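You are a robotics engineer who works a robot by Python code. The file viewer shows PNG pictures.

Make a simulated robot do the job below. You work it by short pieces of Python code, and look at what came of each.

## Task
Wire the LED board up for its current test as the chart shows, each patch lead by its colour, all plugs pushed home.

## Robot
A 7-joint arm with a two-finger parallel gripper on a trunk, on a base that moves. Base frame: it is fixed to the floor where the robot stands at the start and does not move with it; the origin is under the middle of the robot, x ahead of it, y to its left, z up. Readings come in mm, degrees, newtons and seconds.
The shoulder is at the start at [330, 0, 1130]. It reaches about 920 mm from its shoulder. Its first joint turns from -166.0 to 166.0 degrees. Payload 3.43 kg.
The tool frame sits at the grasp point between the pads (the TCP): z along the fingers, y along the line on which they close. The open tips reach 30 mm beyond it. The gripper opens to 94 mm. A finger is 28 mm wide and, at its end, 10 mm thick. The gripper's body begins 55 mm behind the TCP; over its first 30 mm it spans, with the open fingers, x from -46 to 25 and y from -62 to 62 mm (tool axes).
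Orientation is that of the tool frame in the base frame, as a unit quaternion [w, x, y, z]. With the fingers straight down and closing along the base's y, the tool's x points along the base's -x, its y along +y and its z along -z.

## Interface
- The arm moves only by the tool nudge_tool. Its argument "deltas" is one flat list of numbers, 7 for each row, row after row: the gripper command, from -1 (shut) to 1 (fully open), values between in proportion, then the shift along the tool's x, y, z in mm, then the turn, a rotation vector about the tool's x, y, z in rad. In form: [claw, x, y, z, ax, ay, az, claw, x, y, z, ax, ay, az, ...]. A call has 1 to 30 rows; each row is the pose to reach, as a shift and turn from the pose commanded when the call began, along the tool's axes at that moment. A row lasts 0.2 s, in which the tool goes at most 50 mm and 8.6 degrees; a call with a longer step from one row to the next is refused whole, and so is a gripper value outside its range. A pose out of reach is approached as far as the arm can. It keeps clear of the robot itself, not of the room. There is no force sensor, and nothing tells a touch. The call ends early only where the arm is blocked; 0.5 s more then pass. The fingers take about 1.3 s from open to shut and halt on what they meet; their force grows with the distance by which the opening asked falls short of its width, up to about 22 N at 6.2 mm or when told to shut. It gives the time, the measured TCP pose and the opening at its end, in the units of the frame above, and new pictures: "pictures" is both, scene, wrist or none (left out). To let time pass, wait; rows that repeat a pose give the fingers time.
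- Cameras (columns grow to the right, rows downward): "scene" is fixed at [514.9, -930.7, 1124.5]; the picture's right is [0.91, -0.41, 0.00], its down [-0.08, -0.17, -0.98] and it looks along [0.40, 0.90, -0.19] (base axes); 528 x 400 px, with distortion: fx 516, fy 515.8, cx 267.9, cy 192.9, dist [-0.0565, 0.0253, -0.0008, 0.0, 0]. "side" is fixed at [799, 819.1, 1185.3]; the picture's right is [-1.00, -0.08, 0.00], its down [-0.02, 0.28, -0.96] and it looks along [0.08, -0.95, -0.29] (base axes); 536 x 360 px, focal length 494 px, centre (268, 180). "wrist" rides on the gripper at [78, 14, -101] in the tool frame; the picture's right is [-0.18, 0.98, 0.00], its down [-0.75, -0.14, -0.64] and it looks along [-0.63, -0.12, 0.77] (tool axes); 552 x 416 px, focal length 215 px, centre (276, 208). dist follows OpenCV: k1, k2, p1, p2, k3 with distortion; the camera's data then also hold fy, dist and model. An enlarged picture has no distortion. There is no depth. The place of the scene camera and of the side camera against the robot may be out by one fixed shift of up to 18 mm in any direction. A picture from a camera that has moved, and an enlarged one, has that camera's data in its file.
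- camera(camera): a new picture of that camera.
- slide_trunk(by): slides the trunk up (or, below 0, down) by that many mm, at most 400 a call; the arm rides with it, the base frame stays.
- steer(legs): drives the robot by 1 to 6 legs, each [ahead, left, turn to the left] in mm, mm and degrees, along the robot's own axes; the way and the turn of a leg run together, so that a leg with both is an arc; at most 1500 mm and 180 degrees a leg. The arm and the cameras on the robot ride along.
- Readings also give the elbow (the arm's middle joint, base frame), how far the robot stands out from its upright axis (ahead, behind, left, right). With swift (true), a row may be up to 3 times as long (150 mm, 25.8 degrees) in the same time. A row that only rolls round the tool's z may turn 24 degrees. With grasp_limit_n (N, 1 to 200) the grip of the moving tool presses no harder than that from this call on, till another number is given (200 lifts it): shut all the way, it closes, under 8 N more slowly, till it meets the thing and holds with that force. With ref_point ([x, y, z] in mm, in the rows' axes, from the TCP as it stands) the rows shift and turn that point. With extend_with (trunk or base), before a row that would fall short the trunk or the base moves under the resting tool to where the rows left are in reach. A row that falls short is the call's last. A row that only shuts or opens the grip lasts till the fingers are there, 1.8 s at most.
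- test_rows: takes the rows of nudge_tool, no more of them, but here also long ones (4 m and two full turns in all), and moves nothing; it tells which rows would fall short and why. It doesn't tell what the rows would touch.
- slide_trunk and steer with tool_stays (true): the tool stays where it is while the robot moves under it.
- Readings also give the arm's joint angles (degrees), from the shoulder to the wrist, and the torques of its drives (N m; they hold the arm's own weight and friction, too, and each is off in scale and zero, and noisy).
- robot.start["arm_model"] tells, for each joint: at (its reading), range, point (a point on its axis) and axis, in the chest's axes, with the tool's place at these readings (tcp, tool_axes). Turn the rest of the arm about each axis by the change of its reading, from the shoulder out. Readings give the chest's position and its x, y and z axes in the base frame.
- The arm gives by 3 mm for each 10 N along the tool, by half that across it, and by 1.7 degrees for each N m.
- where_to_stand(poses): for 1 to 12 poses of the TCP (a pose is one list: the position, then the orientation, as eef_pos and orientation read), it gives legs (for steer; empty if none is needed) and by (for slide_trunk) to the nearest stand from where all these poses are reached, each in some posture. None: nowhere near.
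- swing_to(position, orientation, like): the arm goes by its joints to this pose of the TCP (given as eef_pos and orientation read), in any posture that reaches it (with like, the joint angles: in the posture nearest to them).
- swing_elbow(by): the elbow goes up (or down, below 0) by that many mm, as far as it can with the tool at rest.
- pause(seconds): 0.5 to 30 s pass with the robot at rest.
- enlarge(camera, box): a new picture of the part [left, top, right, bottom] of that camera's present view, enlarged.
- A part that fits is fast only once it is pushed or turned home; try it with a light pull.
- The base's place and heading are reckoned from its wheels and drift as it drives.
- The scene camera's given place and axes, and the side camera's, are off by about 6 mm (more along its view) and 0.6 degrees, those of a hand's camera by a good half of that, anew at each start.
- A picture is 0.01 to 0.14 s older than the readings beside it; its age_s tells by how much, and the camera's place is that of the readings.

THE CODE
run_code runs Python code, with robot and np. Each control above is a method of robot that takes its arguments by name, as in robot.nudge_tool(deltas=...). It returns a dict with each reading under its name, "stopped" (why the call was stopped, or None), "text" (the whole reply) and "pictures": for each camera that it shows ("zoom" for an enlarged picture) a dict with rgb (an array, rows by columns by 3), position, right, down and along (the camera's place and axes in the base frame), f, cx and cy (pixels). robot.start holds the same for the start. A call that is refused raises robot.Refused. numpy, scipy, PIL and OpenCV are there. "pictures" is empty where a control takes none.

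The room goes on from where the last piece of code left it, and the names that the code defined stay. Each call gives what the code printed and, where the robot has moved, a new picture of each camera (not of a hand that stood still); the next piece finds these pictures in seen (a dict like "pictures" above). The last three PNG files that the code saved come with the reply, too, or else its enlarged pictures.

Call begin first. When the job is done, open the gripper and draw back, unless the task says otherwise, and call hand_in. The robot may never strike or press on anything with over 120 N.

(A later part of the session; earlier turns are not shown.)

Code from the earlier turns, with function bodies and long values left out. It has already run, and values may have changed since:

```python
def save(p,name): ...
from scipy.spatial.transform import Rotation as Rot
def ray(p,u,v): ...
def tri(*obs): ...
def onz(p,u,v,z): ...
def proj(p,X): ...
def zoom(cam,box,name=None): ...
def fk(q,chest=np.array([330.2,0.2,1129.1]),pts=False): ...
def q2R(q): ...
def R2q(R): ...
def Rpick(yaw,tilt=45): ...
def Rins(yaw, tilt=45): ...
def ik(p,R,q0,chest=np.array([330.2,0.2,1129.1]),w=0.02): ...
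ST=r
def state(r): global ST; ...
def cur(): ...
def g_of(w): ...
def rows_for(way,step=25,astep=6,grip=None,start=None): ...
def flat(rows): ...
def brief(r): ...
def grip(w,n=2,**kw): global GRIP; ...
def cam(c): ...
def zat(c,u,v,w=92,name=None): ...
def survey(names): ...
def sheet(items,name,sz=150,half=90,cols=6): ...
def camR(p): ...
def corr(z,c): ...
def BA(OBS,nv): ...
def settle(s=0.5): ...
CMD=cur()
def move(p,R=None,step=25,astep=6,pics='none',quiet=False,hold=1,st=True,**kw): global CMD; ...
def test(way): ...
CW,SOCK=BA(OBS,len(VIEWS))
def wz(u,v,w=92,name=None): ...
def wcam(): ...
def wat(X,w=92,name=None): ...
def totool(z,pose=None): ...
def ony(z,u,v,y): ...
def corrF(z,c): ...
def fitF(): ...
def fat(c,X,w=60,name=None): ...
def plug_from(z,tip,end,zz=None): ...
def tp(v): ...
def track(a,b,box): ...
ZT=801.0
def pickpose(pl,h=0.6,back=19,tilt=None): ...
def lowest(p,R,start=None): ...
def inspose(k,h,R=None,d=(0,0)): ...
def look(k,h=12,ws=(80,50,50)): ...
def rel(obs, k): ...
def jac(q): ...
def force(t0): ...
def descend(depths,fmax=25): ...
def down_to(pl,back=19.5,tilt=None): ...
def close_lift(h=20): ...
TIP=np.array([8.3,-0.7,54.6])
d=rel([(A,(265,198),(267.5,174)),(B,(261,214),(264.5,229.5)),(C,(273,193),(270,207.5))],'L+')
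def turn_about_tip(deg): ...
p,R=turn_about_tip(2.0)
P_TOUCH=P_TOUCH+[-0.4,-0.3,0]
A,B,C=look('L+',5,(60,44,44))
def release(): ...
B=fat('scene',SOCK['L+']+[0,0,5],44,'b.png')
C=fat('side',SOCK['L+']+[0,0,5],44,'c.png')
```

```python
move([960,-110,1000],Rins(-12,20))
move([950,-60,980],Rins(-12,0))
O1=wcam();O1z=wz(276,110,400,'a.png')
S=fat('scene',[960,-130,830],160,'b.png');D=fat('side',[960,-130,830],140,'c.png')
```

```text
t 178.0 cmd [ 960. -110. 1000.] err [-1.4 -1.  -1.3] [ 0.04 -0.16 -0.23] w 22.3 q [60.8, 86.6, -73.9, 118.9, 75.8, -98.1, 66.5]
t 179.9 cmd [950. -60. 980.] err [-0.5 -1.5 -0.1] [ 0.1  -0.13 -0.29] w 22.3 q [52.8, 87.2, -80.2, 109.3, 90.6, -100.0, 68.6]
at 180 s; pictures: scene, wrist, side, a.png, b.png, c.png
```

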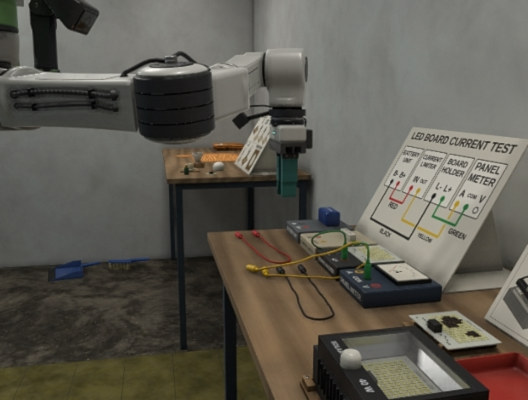

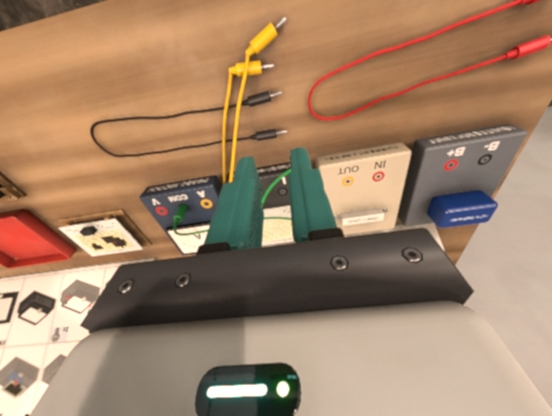

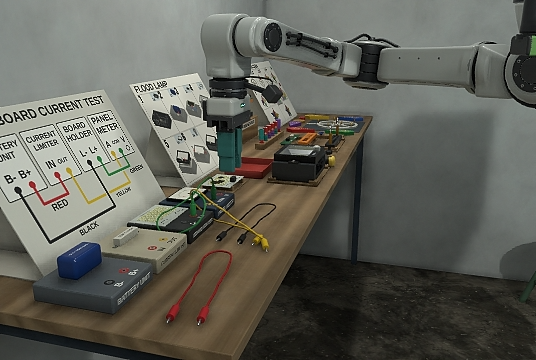

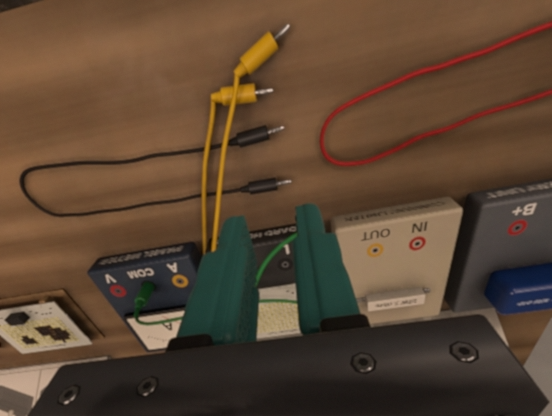

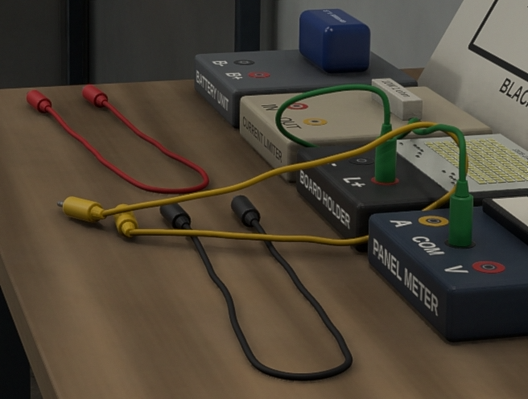

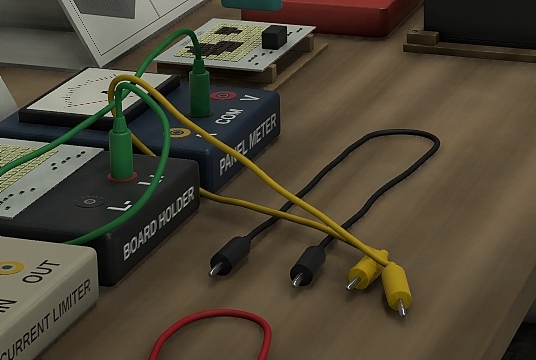

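```python
yu=plug_from(O1z,(289,25),(237,73));yl=plug_from(O1z,(272,90),(213,98));k1=plug_from(O1z,(284,128),(229,142));k2=plug_from(O1z,(291,182),(241,189))
p,R=pickpose(yu);test([(p+[0,0,130],Rpick(yu[1],0)),(p+[0,0,70],R),(p,R)])
ch=np.array(ST['chest position']);q,e=ik(p,R,np.array(ST['joint angles']),ch);print(q,e,fk(q,ch,True)[2])
```

```text
tip [878.23 -20.55 806.  ] end [888.04 -65.64 806.  ] L 46.1 yaw 102.3 front [881.01 -33.32 806.  ]
tip [907.79 -46.   806.  ] end [894.76 -90.04 806.  ] L 45.9 yaw 73.5 front [904.11 -58.43 806.  ]
tip [935.52 -47.31 806.  ] end [927.28 -93.83 806.  ] L 47.2 yaw 80.0 front [933.15 -60.72 806.  ]
tip [979.2 -58.  806. ] end [ 967.14 -103.04  806.  ] L 46.6 yaw 75.0 front [975.76 -70.86 806.  ]
every row is in reach
[ 68.47  61.95 -82.97  94.81 116.19 -86.6  102.8 ] 0.0034658935713181103 [[ 431.2    -1.7  1238.6 ]
 [ 431.2    -1.71 1138.6 ]
 [ 467.27  -93.09 1086.35]
 [ 586.83 -294.64  968.29]
 [ 698.07 -284.55  966.59]
 [ 924.28 -232.14  947.85]
 [ 912.08 -176.11  907.71]]
at 180 s; pictures: scene, wrist, side
```

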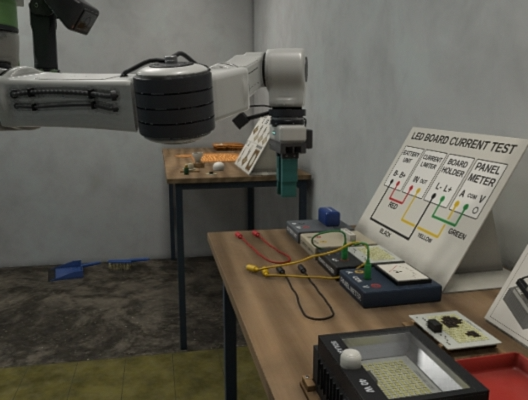

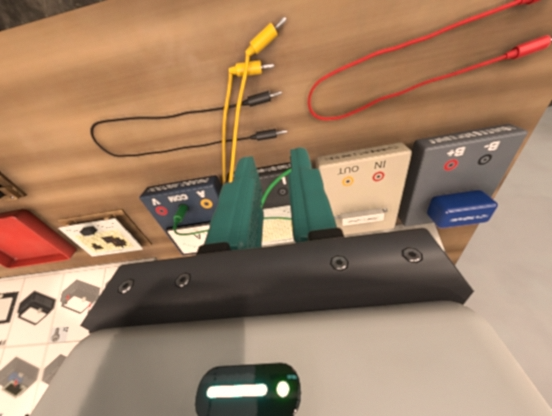

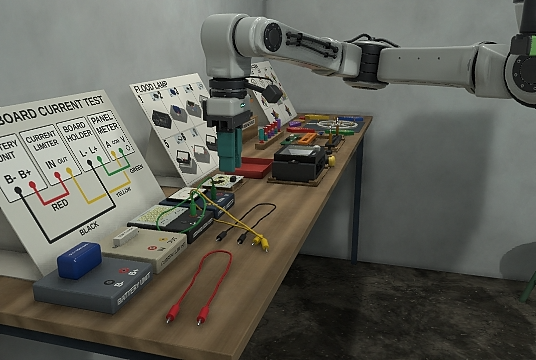

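```python
move([890,-30,950],Rpick(100,0))
move([885,-45,880],Rpick(100,15))
Gb=wat([895,-55,806],130,'a.png')
S=fat('scene',[895,-55,810],60,'b.png');D=fat('side',[895,-55,810],60,'c.png')
```

```text
t 183.1 cmd [890. -30. 950.] err [-0.   0.  -0.9] [-0.09  0.07 -0.02] w 22.3 q [56.7, 85.5, -87.0, 123.4, 87.9, -95.0, 146.3]
t 184.8 cmd [885. -45. 880.] err [-0.9 -1.2  0.2] [-0.09  0.11 -0.33] w 22.3 q [64.0, 74.6, -90.1, 119.3, 87.1, -86.8, 135.1]
at 185 s; pictures: scene, wrist, side, a.png, b.png, c.png
```

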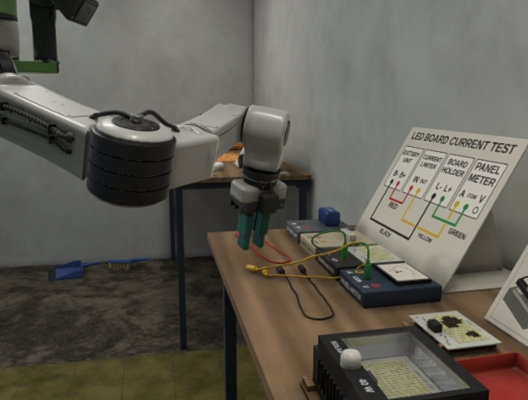

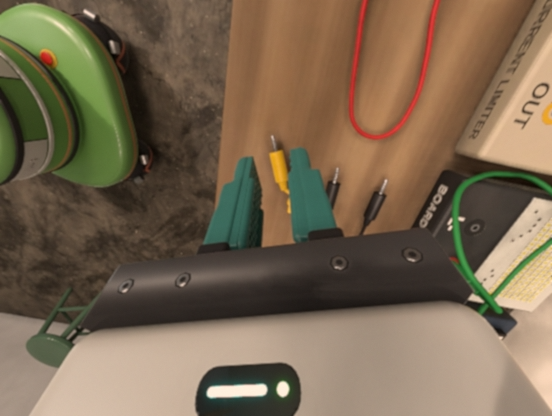

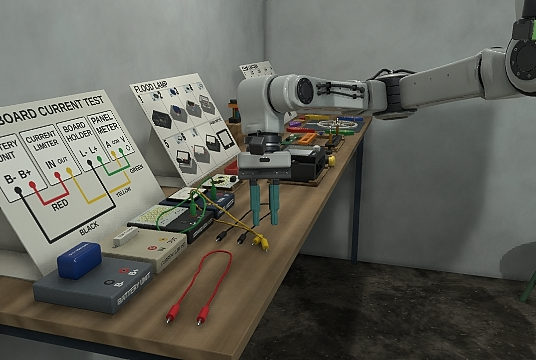

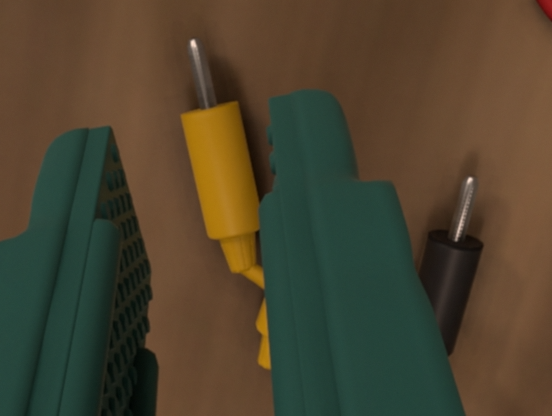

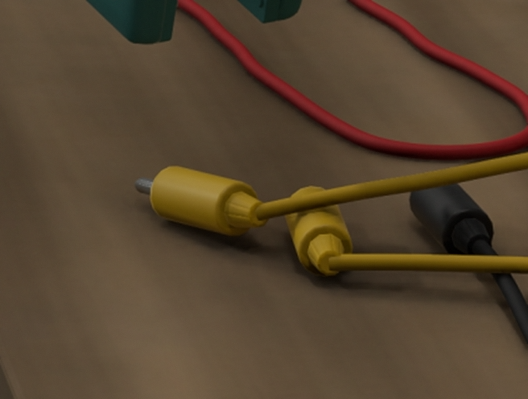

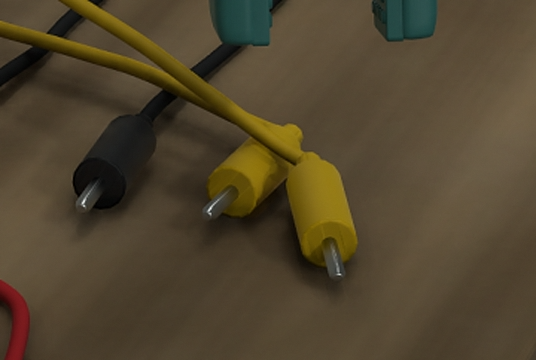

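```python
print(tri((Gb,194,39),(S,136,186),(D,337,277)),tri((Gb,243,268),(S,261,211),(D,307,157)))
yu=plug_from(Gb,(194,39),(243,268))
def avec(y): return np.array([np.cos(np.radians(y)),np.sin(np.radians(y)),0])
grip(19)
pv=yu[0]+avec(yu[1])*1.0;pv[2]=ZT+30+1.2;Rv=Rpick(yu[1],0)
move(pv+[0.5,0,25],Rv);move(pv+[0.5,0,8],Rv,step=6);t0=np.array(ST['joint torques']);move(pv+[0.5,0,0],Rv,step=4);print(force(t0))
Gb=wat(tp([0,0,30]),110,'a.png');D=fat('side',[890,-45,812],60,'c.png')
```

```text
(array([877.8 , -20.8 , 804.26]), [0.64, 0.72, 0.99]) (array([888.31, -66.51, 811.1 ]), [0.07, 0.89, 0.86])
tip [878.38 -21.05 806.  ] end [888.19 -68.41 806.  ] L 48.4 yaw 101.7 front [881.26 -34.94 806.  ]
t 185.6 pos [884.3, -46.2, 879.8] w 19.4 q [64.0, 74.6, -90.1, 119.3, 87.1, -86.8, 135.1] stop None
t 187.3 cmd [881.55 -33.96 857.2 ] err [ 0.15 -0.24 -0.7 ] [-0.06 -0.25 -0.26] w 19.4 q [58.6, 77.1, -97.6, 122.9, 74.9, -90.7, 143.6]
t 189.0 cmd [881.55 -33.96 840.2 ] err [ 0.15 -0.44 -0.1 ] [-0.06 -0.25 -0.26] w 19.4 q [58.6, 76.4, -99.9, 122.1, 73.0, -89.0, 143.4]
t 190.3 cmd [881.55 -33.96 832.2 ] err [-0.55  0.06  0.2 ] [-0.06 -0.25 -0.26] w 19.4 q [58.6, 75.7, -100.7, 121.5, 72.0, -88.6, 143.1]
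[ 0.2  -0.1  -0.38]
at 190 s; pictures: scene, wrist, side, a.png, c.png
```

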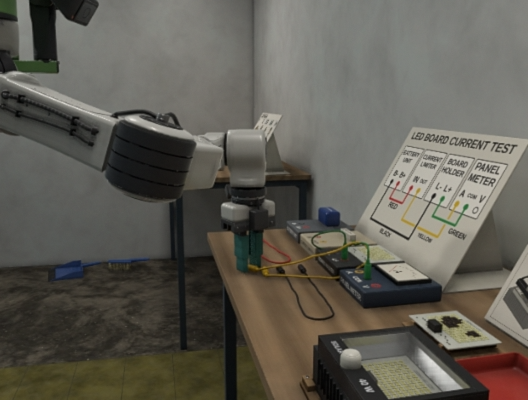

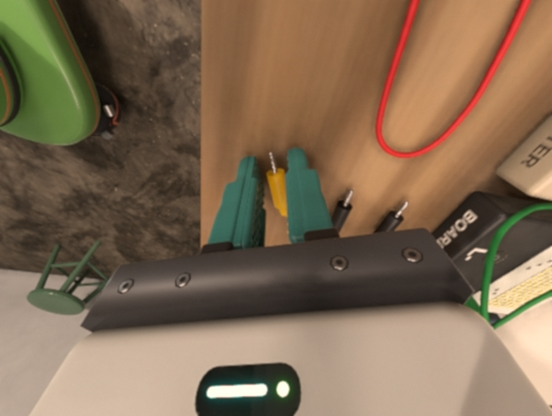

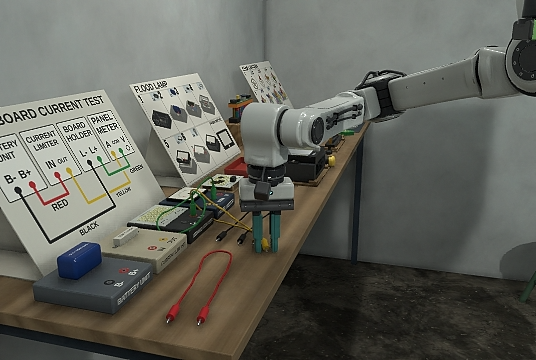

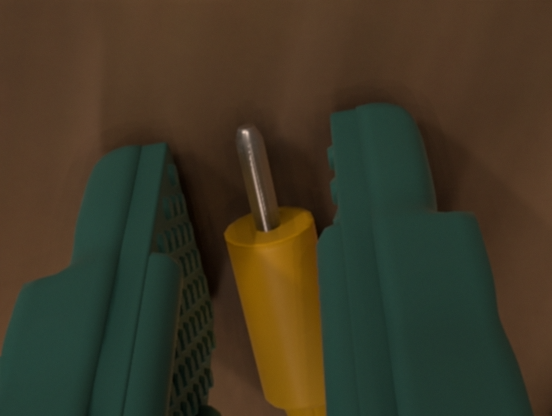

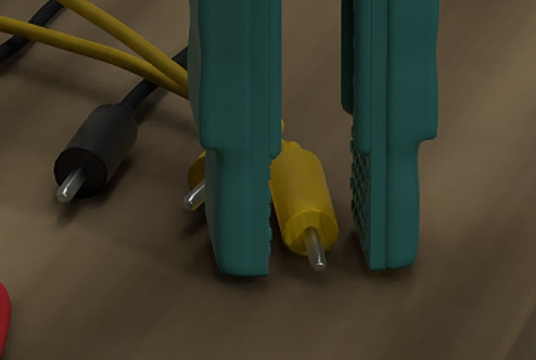

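```python
grip(0,n=3)
move(CMD[0]+[0,0,25],step=10)
move([862,-140,857],Rpick(88,0),step=15)
t0=np.array(ST['joint torques'])
move([862,-140,832.7],step=6);print(force(t0))
grip(22,n=3)
move([862,-140,870],step=8)
move([862,-150,885],Rpick(88,15))
Gb=wat([862,-150,806],130,'a.png')
S=fat('scene',[862,-150,810],70,'b.png');D=fat('side',[875,-120,810],60,'c.png')
```

```text
t 191.7 pos [881.8, -34.5, 832.5] w 11.0 q [58.6, 75.7, -100.6, 121.7, 72.1, -88.7, 143.2] stop None
t 193.2 cmd [881.55 -33.96 857.2 ] err [-0.65 -0.14 -0.9 ] [-0.06 -0.25 -0.26] w 11.0 q [58.6, 77.2, -97.6, 123.0, 75.0, -90.6, 143.7]
t 195.7 cmd [ 862. -140.  857.] err [-0.5 -1.7 -1.2] [-0.08  0.08 -0.27] w 11.0 q [72.1, 78.0, -97.8, 122.6, 75.7, -90.0, 143.5]
t 197.5 cmd [ 862.  -140.   832.7] err [-1.  -0.4 -0.1] [-0.08  0.08 -0.27] w 11.0 q [72.2, 75.9, -100.4, 121.4, 72.6, -88.8, 142.9]
[ 0.39 -0.19 -0.73]
t 199.1 pos [861.1, -140.4, 832.3] w 22.1 q [72.1, 75.8, -100.4, 121.4, 72.6, -88.8, 142.9] stop None
t 201.2 cmd [ 862. -140.  870.] err [-1.2 -0.2  1. ] [-0.08  0.08 -0.27] w 22.1 q [72.1, 78.6, -96.5, 123.1, 76.9, -90.9, 143.8]
t 203.1 cmd [ 862. -150.  885.] err [-1.9 -1.3  0.7] [-0.05 -0.21 -0.15] w 22.1 q [77.5, 75.6, -90.0, 119.3, 88.2, -86.5, 133.5]
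at 203 s; pictures: scene, wrist, side, a.png, b.png, c.png
```

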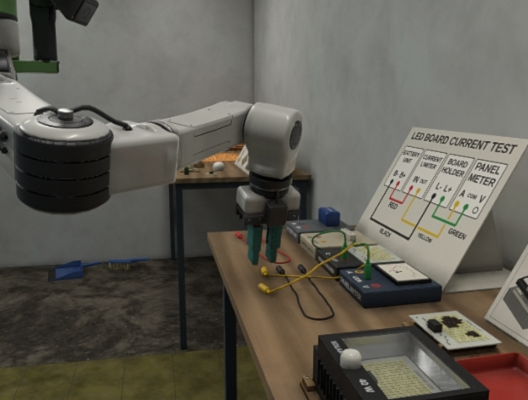

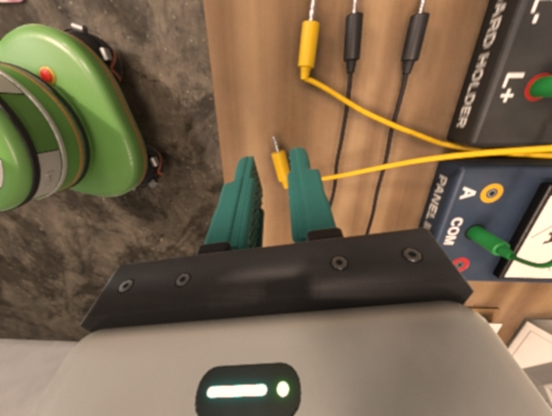

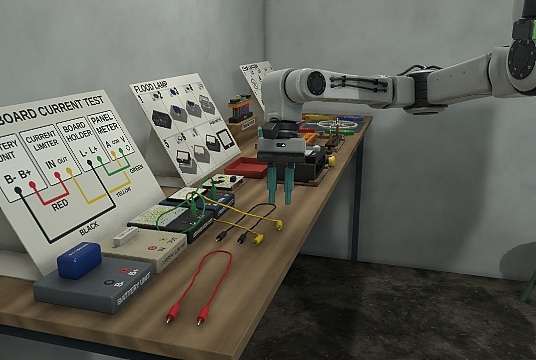

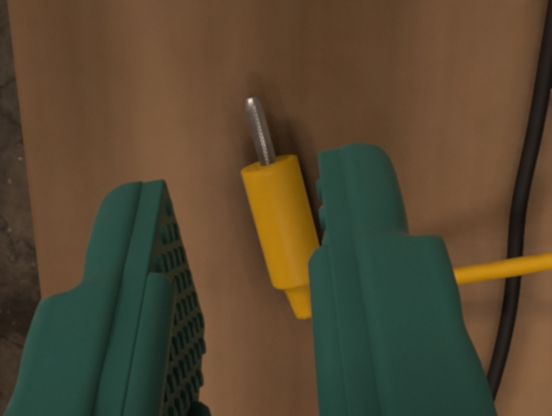

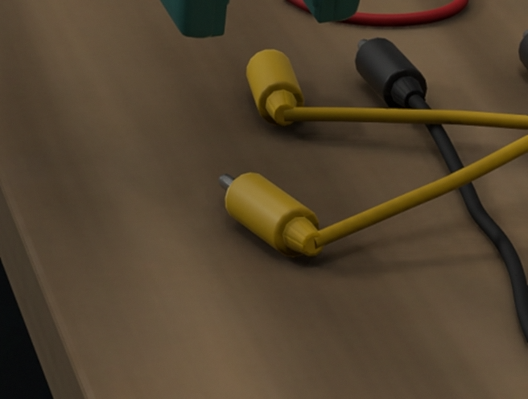

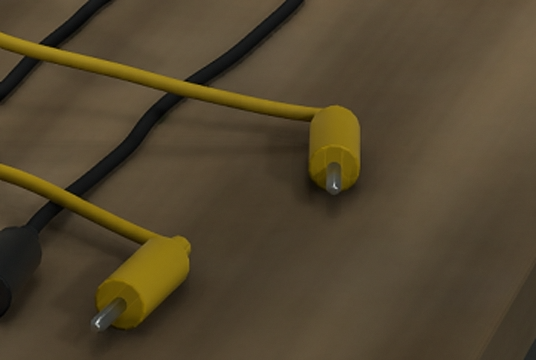

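```python
print(tri((Gb,252,97),(S,221,179),(D,334,192)),tri((Gb,308,316),(S,314,243)))
yu=plug_from(Gb,(252,97),(308,316))
grip(24)
p,R=pickpose(yu);test([(p+[0,0,60],R),(p,R)])
move(p+[0,0,60],R);move(p+[0,0,30],R,step=12)
Gb=wat(yu[0]-avec(yu[1])*5,110,'a.png');print(ST['elbow'])
```

```text
(array([ 861.14, -126.4 ,  805.81]), [1.02, 1.01, 1.37]) (array([ 863.8 , -174.47,  807.33]), [0.2, 0.2])
tip [ 861.93 -127.04  806.  ] end [ 863.89 -175.02  806.  ] L 48.0 yaw 92.3 front [ 862.51 -141.04  806.  ]
t 204.4 pos [859.7, -151.1, 885.6] w 23.8 q [77.6, 75.6, -90.0, 119.4, 88.2, -86.5, 133.5] stop None
every row is in reach
t 206.9 cmd [ 863.96 -176.55  890.28] err [-1.56 -0.35  0.12] [-0.24 -0.08 -0.09] w 23.8 q [79.8, 63.8, -77.3, 94.8, 118.6, -92.4, 104.8]
t 208.4 cmd [ 863.96 -176.55  860.28] err [ 0.24 -0.75 -0.08] [-0.24 -0.08 -0.09] w 23.8 q [79.4, 61.6, -78.8, 92.7, 116.1, -92.1, 102.1]
[525.8, -318.3, 987.8]
at 208 s; pictures: scene, wrist, side, a.png
```

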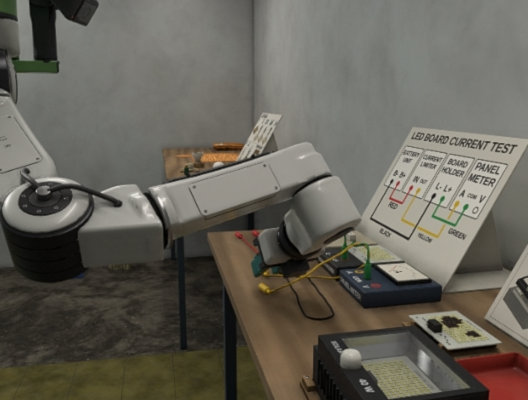

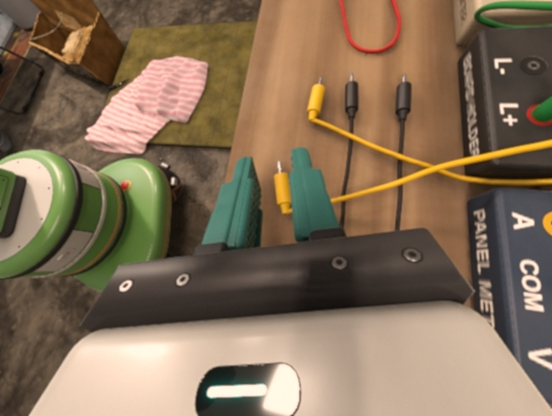

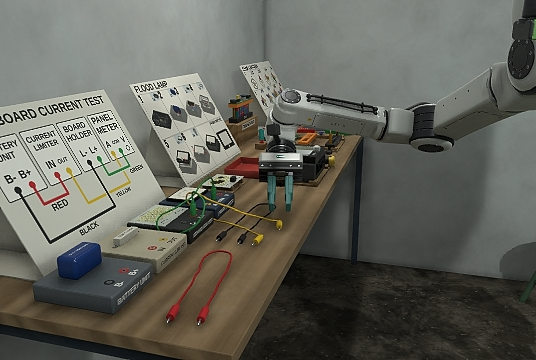

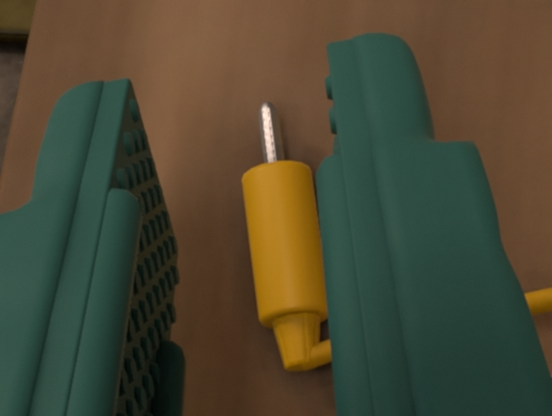

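```python
yu=plug_from(Gb,(266,102),(302,366))
down_to(yu,back=19)
Gb=wat(tp([0,0,45]),110,'a.png');D=fat('side',yu[0]+[0,-10,8],50,'c.png')
```

```text
tip [ 862.44 -126.15  806.  ] end [ 864.84 -173.78  806.  ] L 47.7 yaw 92.9 front [ 863.13 -139.98  806.  ]
2 [-1.32  0.18  2.02] [ 0.01 -0.04  0.03]
1 [-1.42  0.18  0.02] [-0.05 -0.07  0.23]
0 [-0.92 -0.92 -0.88] [-0.04 -0.15  0.27]
-1 [-1.72  0.18 -0.78] [ 0.07 -0.06  0.13]
-2 [-1.82 -0.22 -1.28] [ 1.09 -1.21  3.62]
t 218.1 cmd [ 865.92 -175.48  829.58] err [-1.62 -0.12 -0.48] [-0.06  0.03 -0.13] w 23.7 q [78.4, 59.9, -80.6, 89.4, 114.3, -91.6, 98.4]
at 218 s; pictures: scene, wrist, side, a.png, c.png
```

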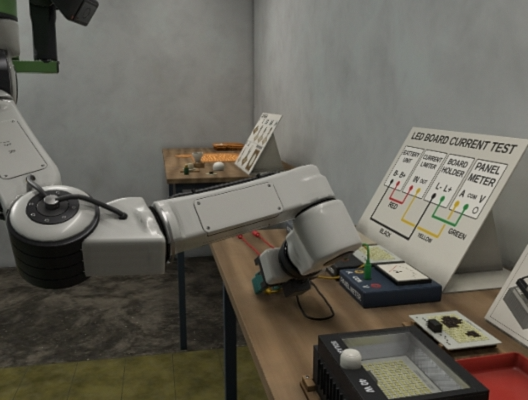

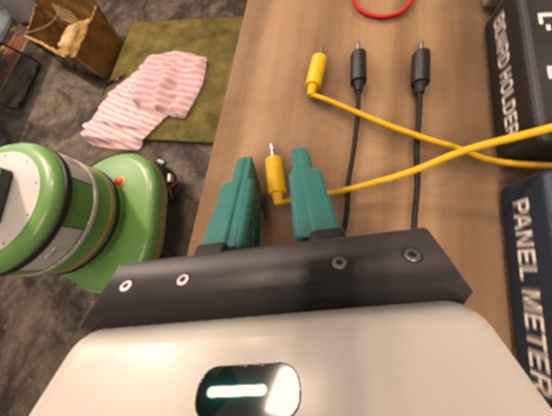

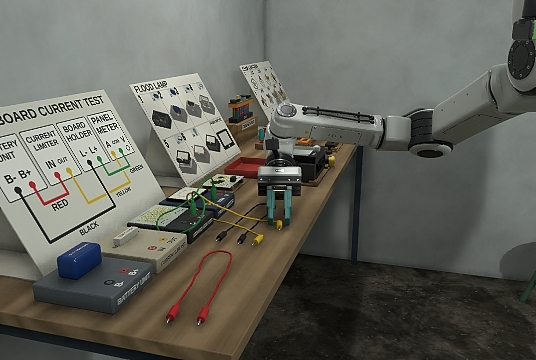

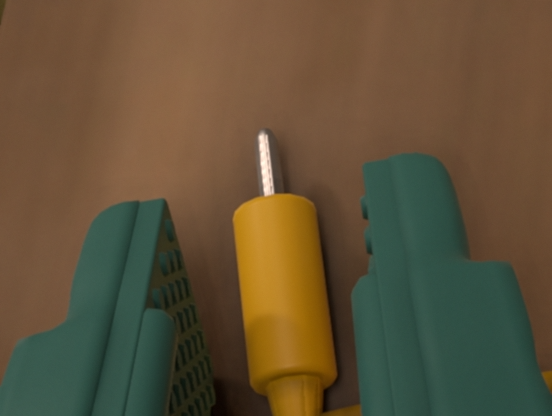

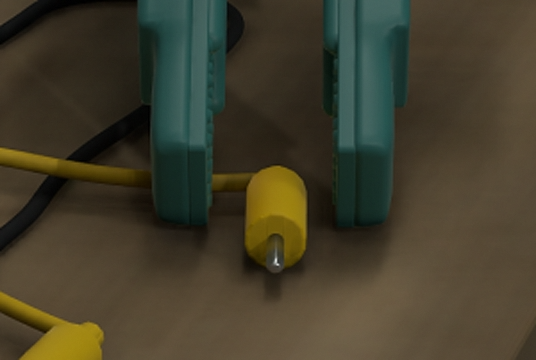

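```python
close_lift(20)
Hb=wat(tp([0,0,45]),110,'a.png')
move(CMD[0]+[20,10,80],step=15)
p,R=inspose('L+',115,d=(-70,-10));print(p,lowest(p,R));test([(p,R)])
move(p,R,astep=5)
S=fat('scene',[990,-130,880],170,'b.png');D=fat('side',[990,-130,880],140,'c.png')
```

```text
t 219.7 pos [864.5, -175.7, 828.8] w 10.7 q [78.4, 59.9, -80.6, 89.3, 114.3, -91.6, 98.3] stop None
t 221.8 cmd [ 865.92 -175.48  849.58] err [-0.42 -0.62 -0.58] [-0.06  0.03 -0.13] w 10.7 q [78.7, 61.0, -79.3, 91.3, 115.5, -92.1, 100.6]
t 223.8 cmd [ 885.92 -165.48  929.58] err [ 0.28 -0.22 -1.08] [ 0.09  0.03 -0.13] w 10.7 q [75.6, 67.0, -73.8, 93.5, 121.2, -92.6, 108.0]
[ 946.53 -134.98  994.69] [1032.68 1020.07 1015.48  923.44  981.6   981.6   940.64  940.64  923.84  900.9   905.97]
every row is in reach
t 229.3 cmd [ 946.53 -134.98  994.69] err [ 0.37  0.68 -0.59] [ 0.15 -0.14 -0.35] w 10.7 q [71.7, 82.9, -90.7, 130.2, 51.0, -82.3, 71.8]
at 229 s; pictures: scene, wrist, side, a.png, b.png, c.png
```

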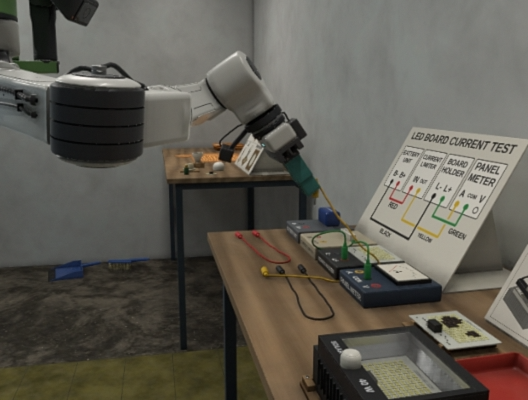

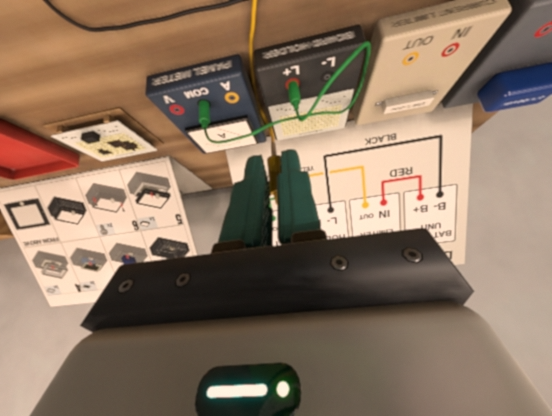

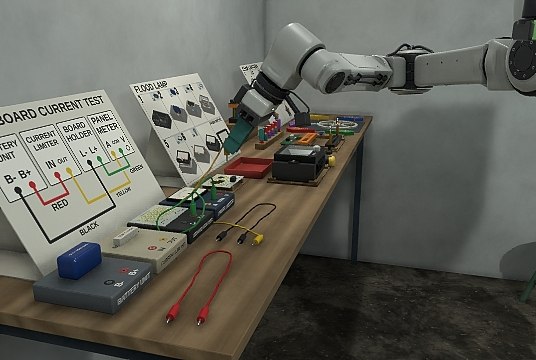

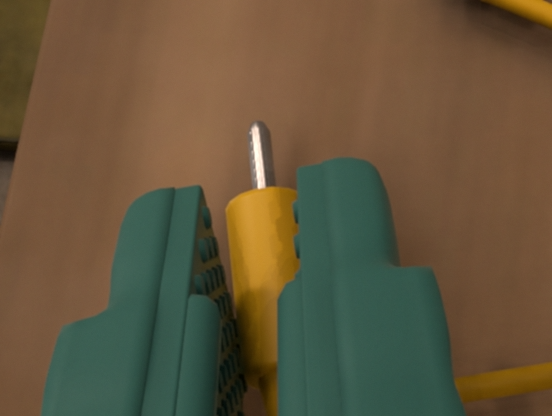

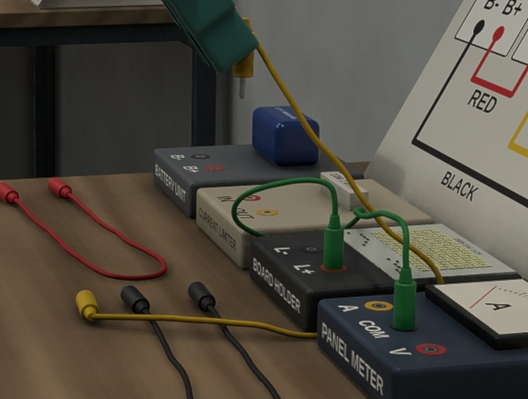

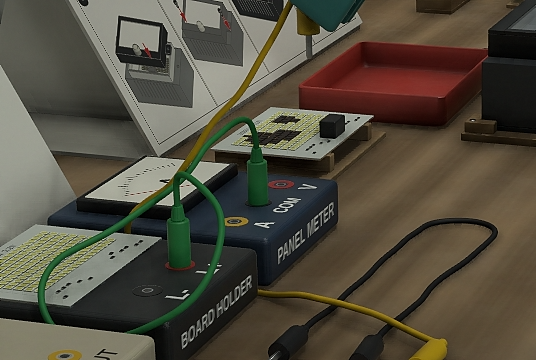

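```python
move(*inspose('L+',115,d=(30,-25)),step=12)
move(*inspose('OUT',90,d=(10,-30)),step=12)
move(*inspose('OUT',10,d=(0.3,0)),step=10)
A,B,C=look('OUT',6,(70,44,44))
for z in (A,B,C): print(proj(z,SOCK['OUT']),proj(z,tp(TIP)))
```

```text
t 232.2 cmd [1046.53 -149.98  994.69] err [-1.53  0.38  0.61] [ 0.19 -0.03 -0.46] w 10.7 q [61.0, 85.1, -88.9, 109.2, 54.8, -75.7, 63.6]
t 235.5 cmd [1053.78  -28.06  969.6 ] err [-0.58 -0.74  0.9 ] [ 0.19 -0.03 -0.46] w 10.7 q [48.3, 83.5, -91.4, 110.4, 49.5, -81.8, 76.7]
t 238.1 cmd [1044.08    1.94  889.6 ] err [-1.38 -0.64 -0.  ] [ 0.27 -0.04 -0.32] w 10.7 q [46.0, 76.0, -98.6, 109.1, 39.4, -79.7, 81.3]
[269.07 152.99] [270.88 241.13]
[263.4  230.89] [260.63 178.53]
[270.59 216.58] [274.25 154.51]
at 238 s; pictures: scene, wrist, side, a.png, b.png, c.png
```

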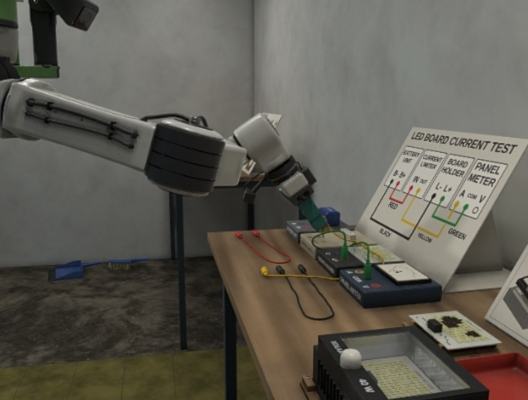

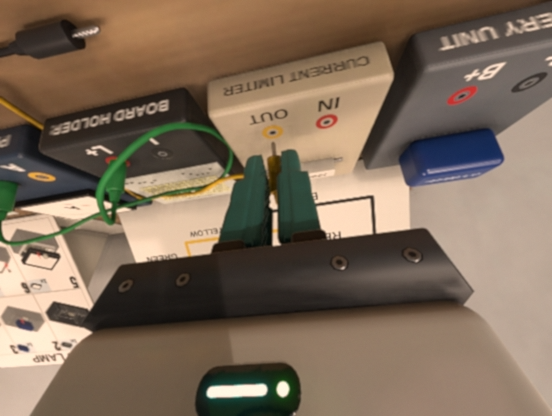

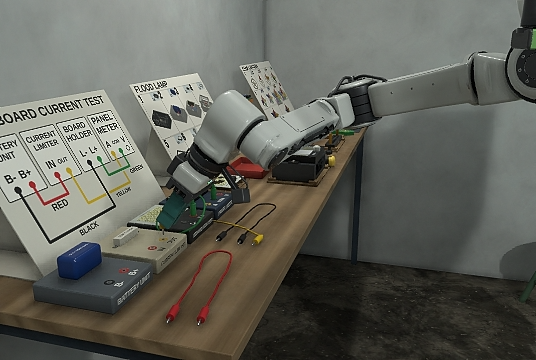

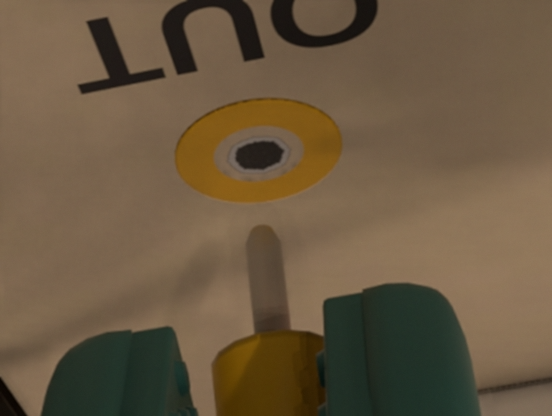

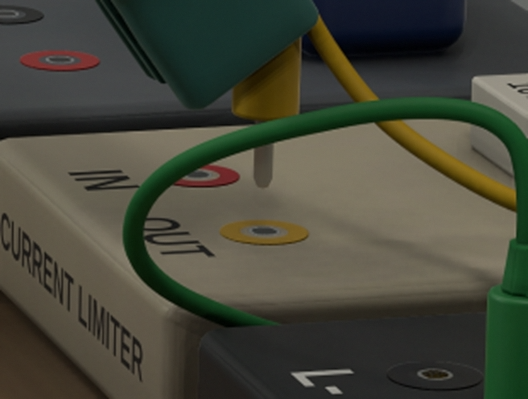

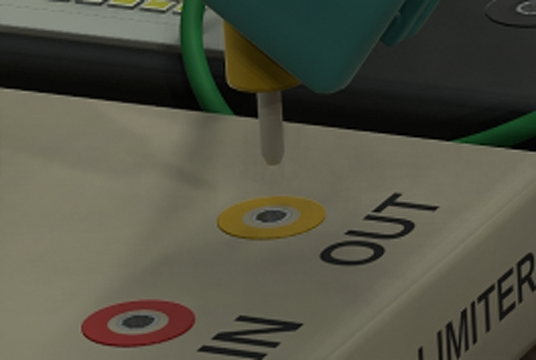

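```python
d=rel([(A,(261,225),(259,155)),(B,(263,189),(264,231.5)),(C,(273,166),(271,216))],'OUT')
P_TOUCH=CMD[0]-d
move(P_TOUCH+[0,0,2],step=3);T0=np.array(ST['joint torques'])
A0=wat(SOCK['OUT']+[0,0,5],60)
descend([0,2,4,6],6)
A,B,C=look('OUT',5,(60,44,44))
```

```text
tip-socket [-0.72 -0.4   7.98] [0.08, 0.07, 0.03]
t 239.4 cmd [1044.79    2.34  883.62] err [ 0.31 -0.54  0.98] [ 0.27 -0.04 -0.32] w 10.7 q [45.8, 75.5, -98.9, 108.6, 38.8, -79.3, 81.3]
depth 0 meas [-0.39 -0.64 -0.62] F [ 0.27  0.02 -0.21] w 10.7
depth 2 meas [ 0.61 -1.24 -2.42] F [-0.12  0.08  0.13] w 10.7
depth 4 meas [-1.39 -0.94 -4.52] F [-0.48  0.17  1.51] w 10.7
depth 6 meas [-0.29 -0.54 -5.02] F [-0.87  0.07  3.31] w 10.7
at 244 s; pictures: scene, wrist, side, a.png, b.png, c.png
```

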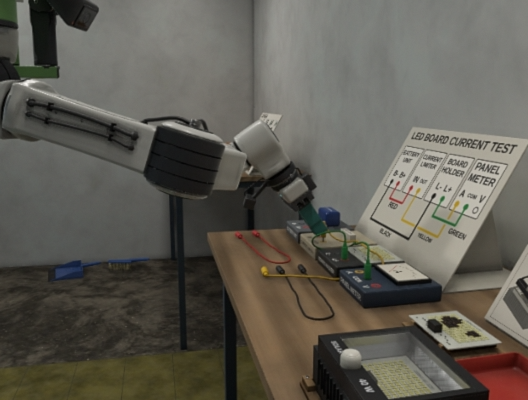

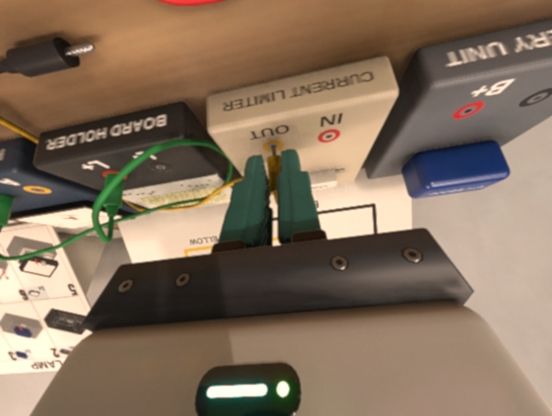

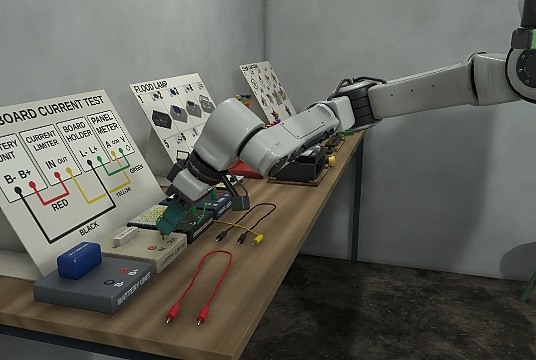

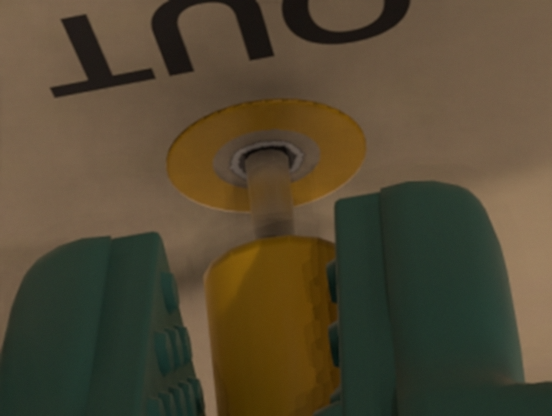

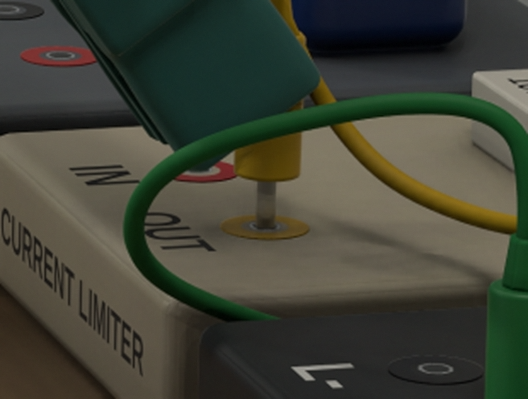

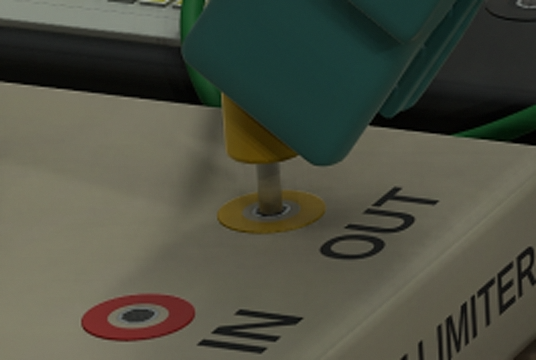

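```python
descend([8,10,12,14,16,17.5,19,20.5,22,23.5],16)
A,B,C=look('OUT',5,(60,44,44))
```

```text
depth 8 meas [ 0.01 -1.54 -5.42] F [-1.04 -0.01  4.75] w 10.7
depth 10 meas [-0.29 -1.04 -8.22] F [-0.82  0.08  3.4 ] w 10.7
depth 12 meas [-0.19 -0.74 -8.02] F [-1.02 -0.06  5.98] w 10.7
depth 14 meas [ -0.09  -0.54 -10.42] F [-1.19 -0.12  8.14] w 10.7
depth 16 meas [ -0.69  -0.24 -10.72] F [-1.47 -0.14 10.69] w 10.8
depth 17.5 meas [ -0.29  -0.24 -12.12] F [-1.69 -0.08 12.22] w 10.8
depth 19 meas [ -1.19  -0.74 -14.02] F [-1.36 -0.23  9.35] w 10.8
depth 20.5 meas [ -0.49  -0.74 -14.32] F [-0.57  1.08 10.22] w 10.8
depth 22 meas [ -0.49  -0.64 -14.42] F [-2.   -0.02 12.28] w 10.8
depth 23.5 meas [ -0.59  -0.54 -14.52] F [-2.6   0.07 16.03] w 10.8
force limit
at 254 s; pictures: scene, wrist, side, a.png, b.png, c.png
```

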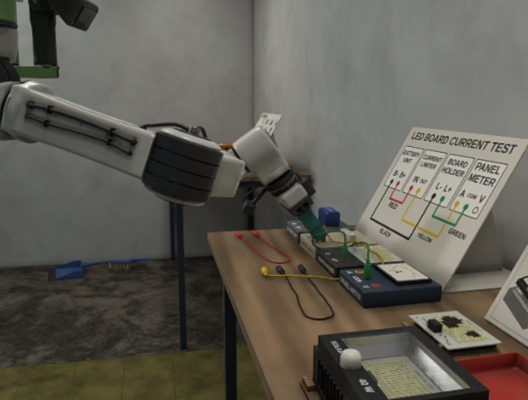

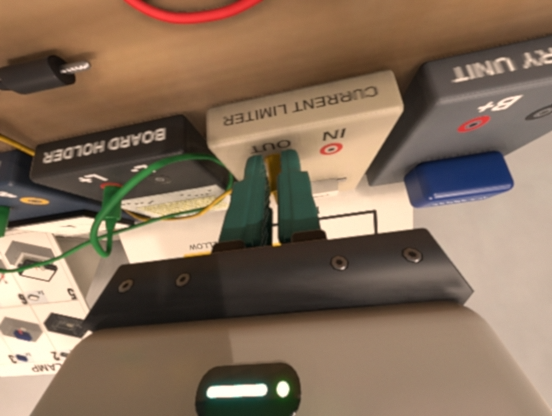

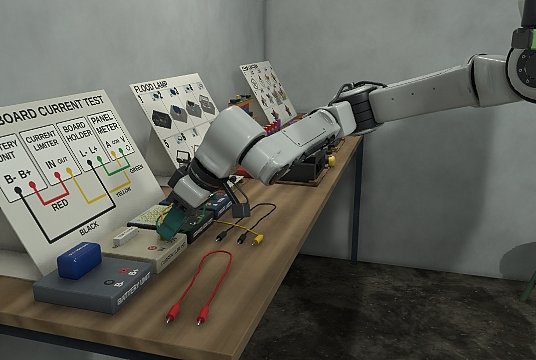

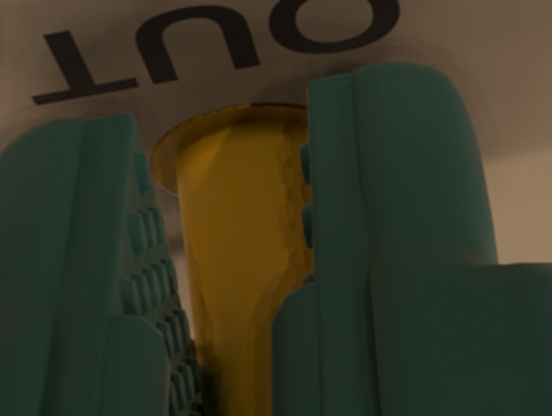

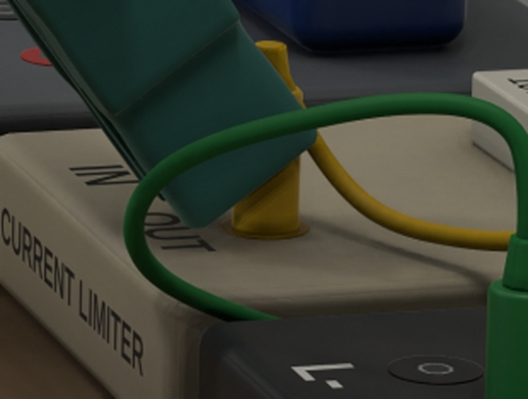

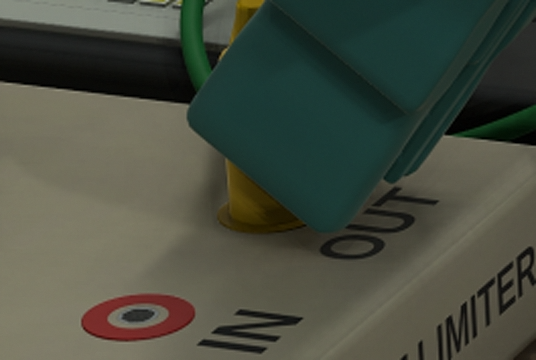

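```python
descend([17,15.3])
release()
B=fat('scene',SOCK['OUT']+[0,0,12],44,'b.png');C=fat('side',SOCK['OUT']+[0,0,12],44,'c.png')
move([930,-40,970],Rins(-12,10))
move([900,-70,950],Rpick(75,0))
move([897,-70,890],Rpick(75,20))
Gb=wat([905,-70,806],130,'a.png')
```

```text
depth 17 meas [ -0.29  -0.74 -14.22] F [1.17 1.11 3.28] w 10.8
depth 15.3 meas [ -0.19  -0.64 -14.12] F [0.04 0.22 1.46] w 10.8
t 257.8 pos [1044.8, 1.7, 867.1] w 21.8 q [45.7, 74.4, -100.5, 107.5, 37.2, -78.0, 81.5] stop None
t 261.4 cmd [1011.13    9.5   950.47] err [-1.93 -0.5  -0.27] [-0.09 -0.   -0.31] w 21.8 q [47.8, 80.5, -93.6, 118.7, 45.2, -87.4, 83.7]
t 263.5 cmd [930. -40. 970.] err [-1.  -0.9  1. ] [ 0.02 -0.04 -0.09] w 21.8 q [55.7, 84.1, -82.5, 122.0, 79.1, -97.1, 76.4]
t 267.6 cmd [900. -70. 950.] err [ 0.2 -0.1 -0.1] [ 0.    0.   -0.11] w 21.8 q [59.9, 85.2, -85.3, 120.3, 88.2, -96.5, 165.2]
t 269.4 cmd [897. -70. 890.] err [-2.   0.3  0.7] [ 0.01 -0.32 -0.08] w 21.8 q [69.6, 72.3, -86.7, 121.1, 84.6, -83.6, 154.9]
at 269 s; pictures: scene, wrist, side, b.png, c.png, a.png
```

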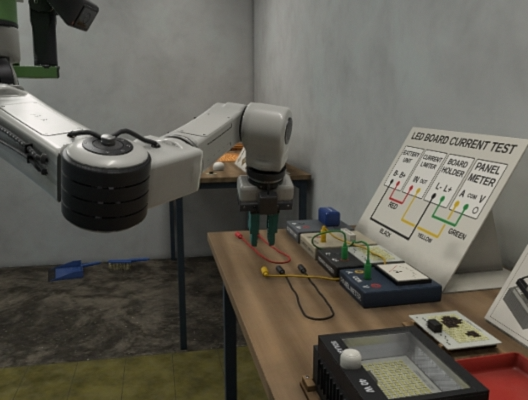

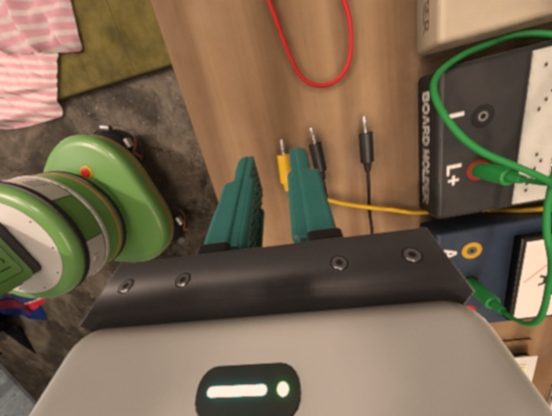

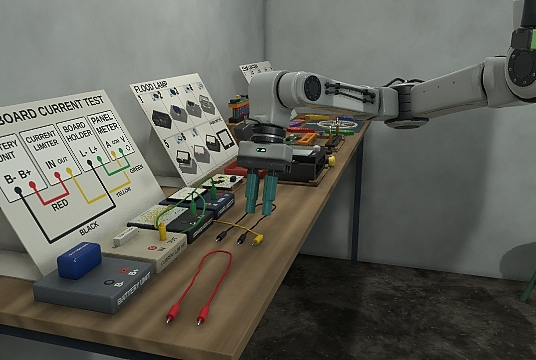

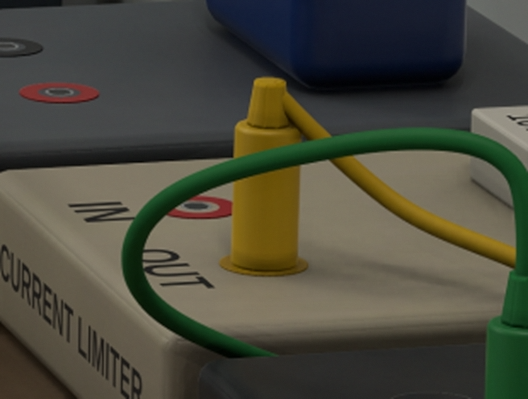

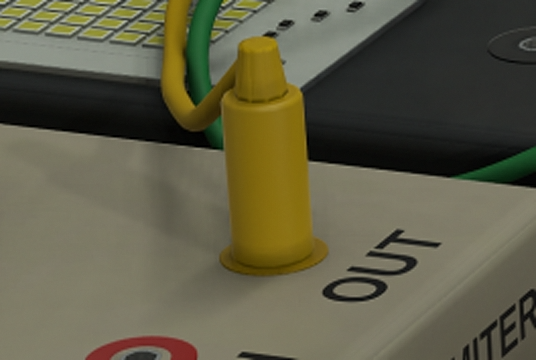

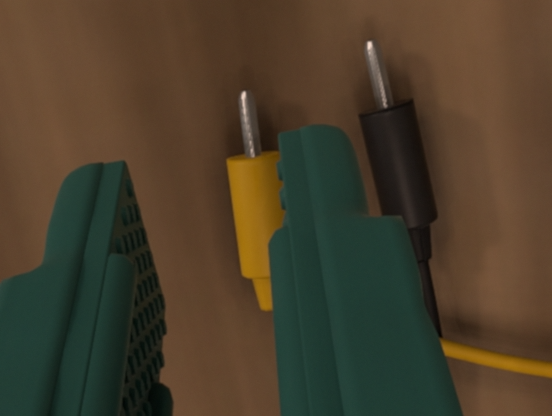

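```python
yl=plug_from(Gb,(246,90),(271,309));k1=plug_from(Gb,(371,41),(421,258))
p,R=pickpose(yl);test([(p+[0,0,60],R),(p,R)])
move(p+[0,0,60],R);move(p+[0,0,25],R,step=12)
Gb=wat(yl[0]-avec(yl[1])*5,110,'a.png');print(ST['elbow'])
```

```text
tip [909.27 -44.84 806.  ] end [894.68 -90.46 806.  ] L 47.9 yaw 72.3 front [905.03 -58.12 806.  ]
tip [936.5  -46.95 806.  ] end [929.64 -93.37 806.  ] L 46.9 yaw 81.6 front [934.53 -60.27 806.  ]
every row is in reach
t 271.4 cmd [894.2  -91.98 890.28] err [-1.1  -0.92  0.32] [-0.   -0.03 -0.35] w 21.8 q [82.4, 55.7, -79.1, 114.5, 101.3, -73.7, 133.1]
t 272.8 cmd [894.2  -91.98 855.28] err [-1.8  -0.32 -1.28] [-0.   -0.03 -0.35] w 21.8 q [83.1, 52.7, -81.7, 112.3, 98.8, -73.3, 129.6]
[501.5, -291.7, 922.7]
at 273 s; pictures: scene, wrist, side, a.png
```

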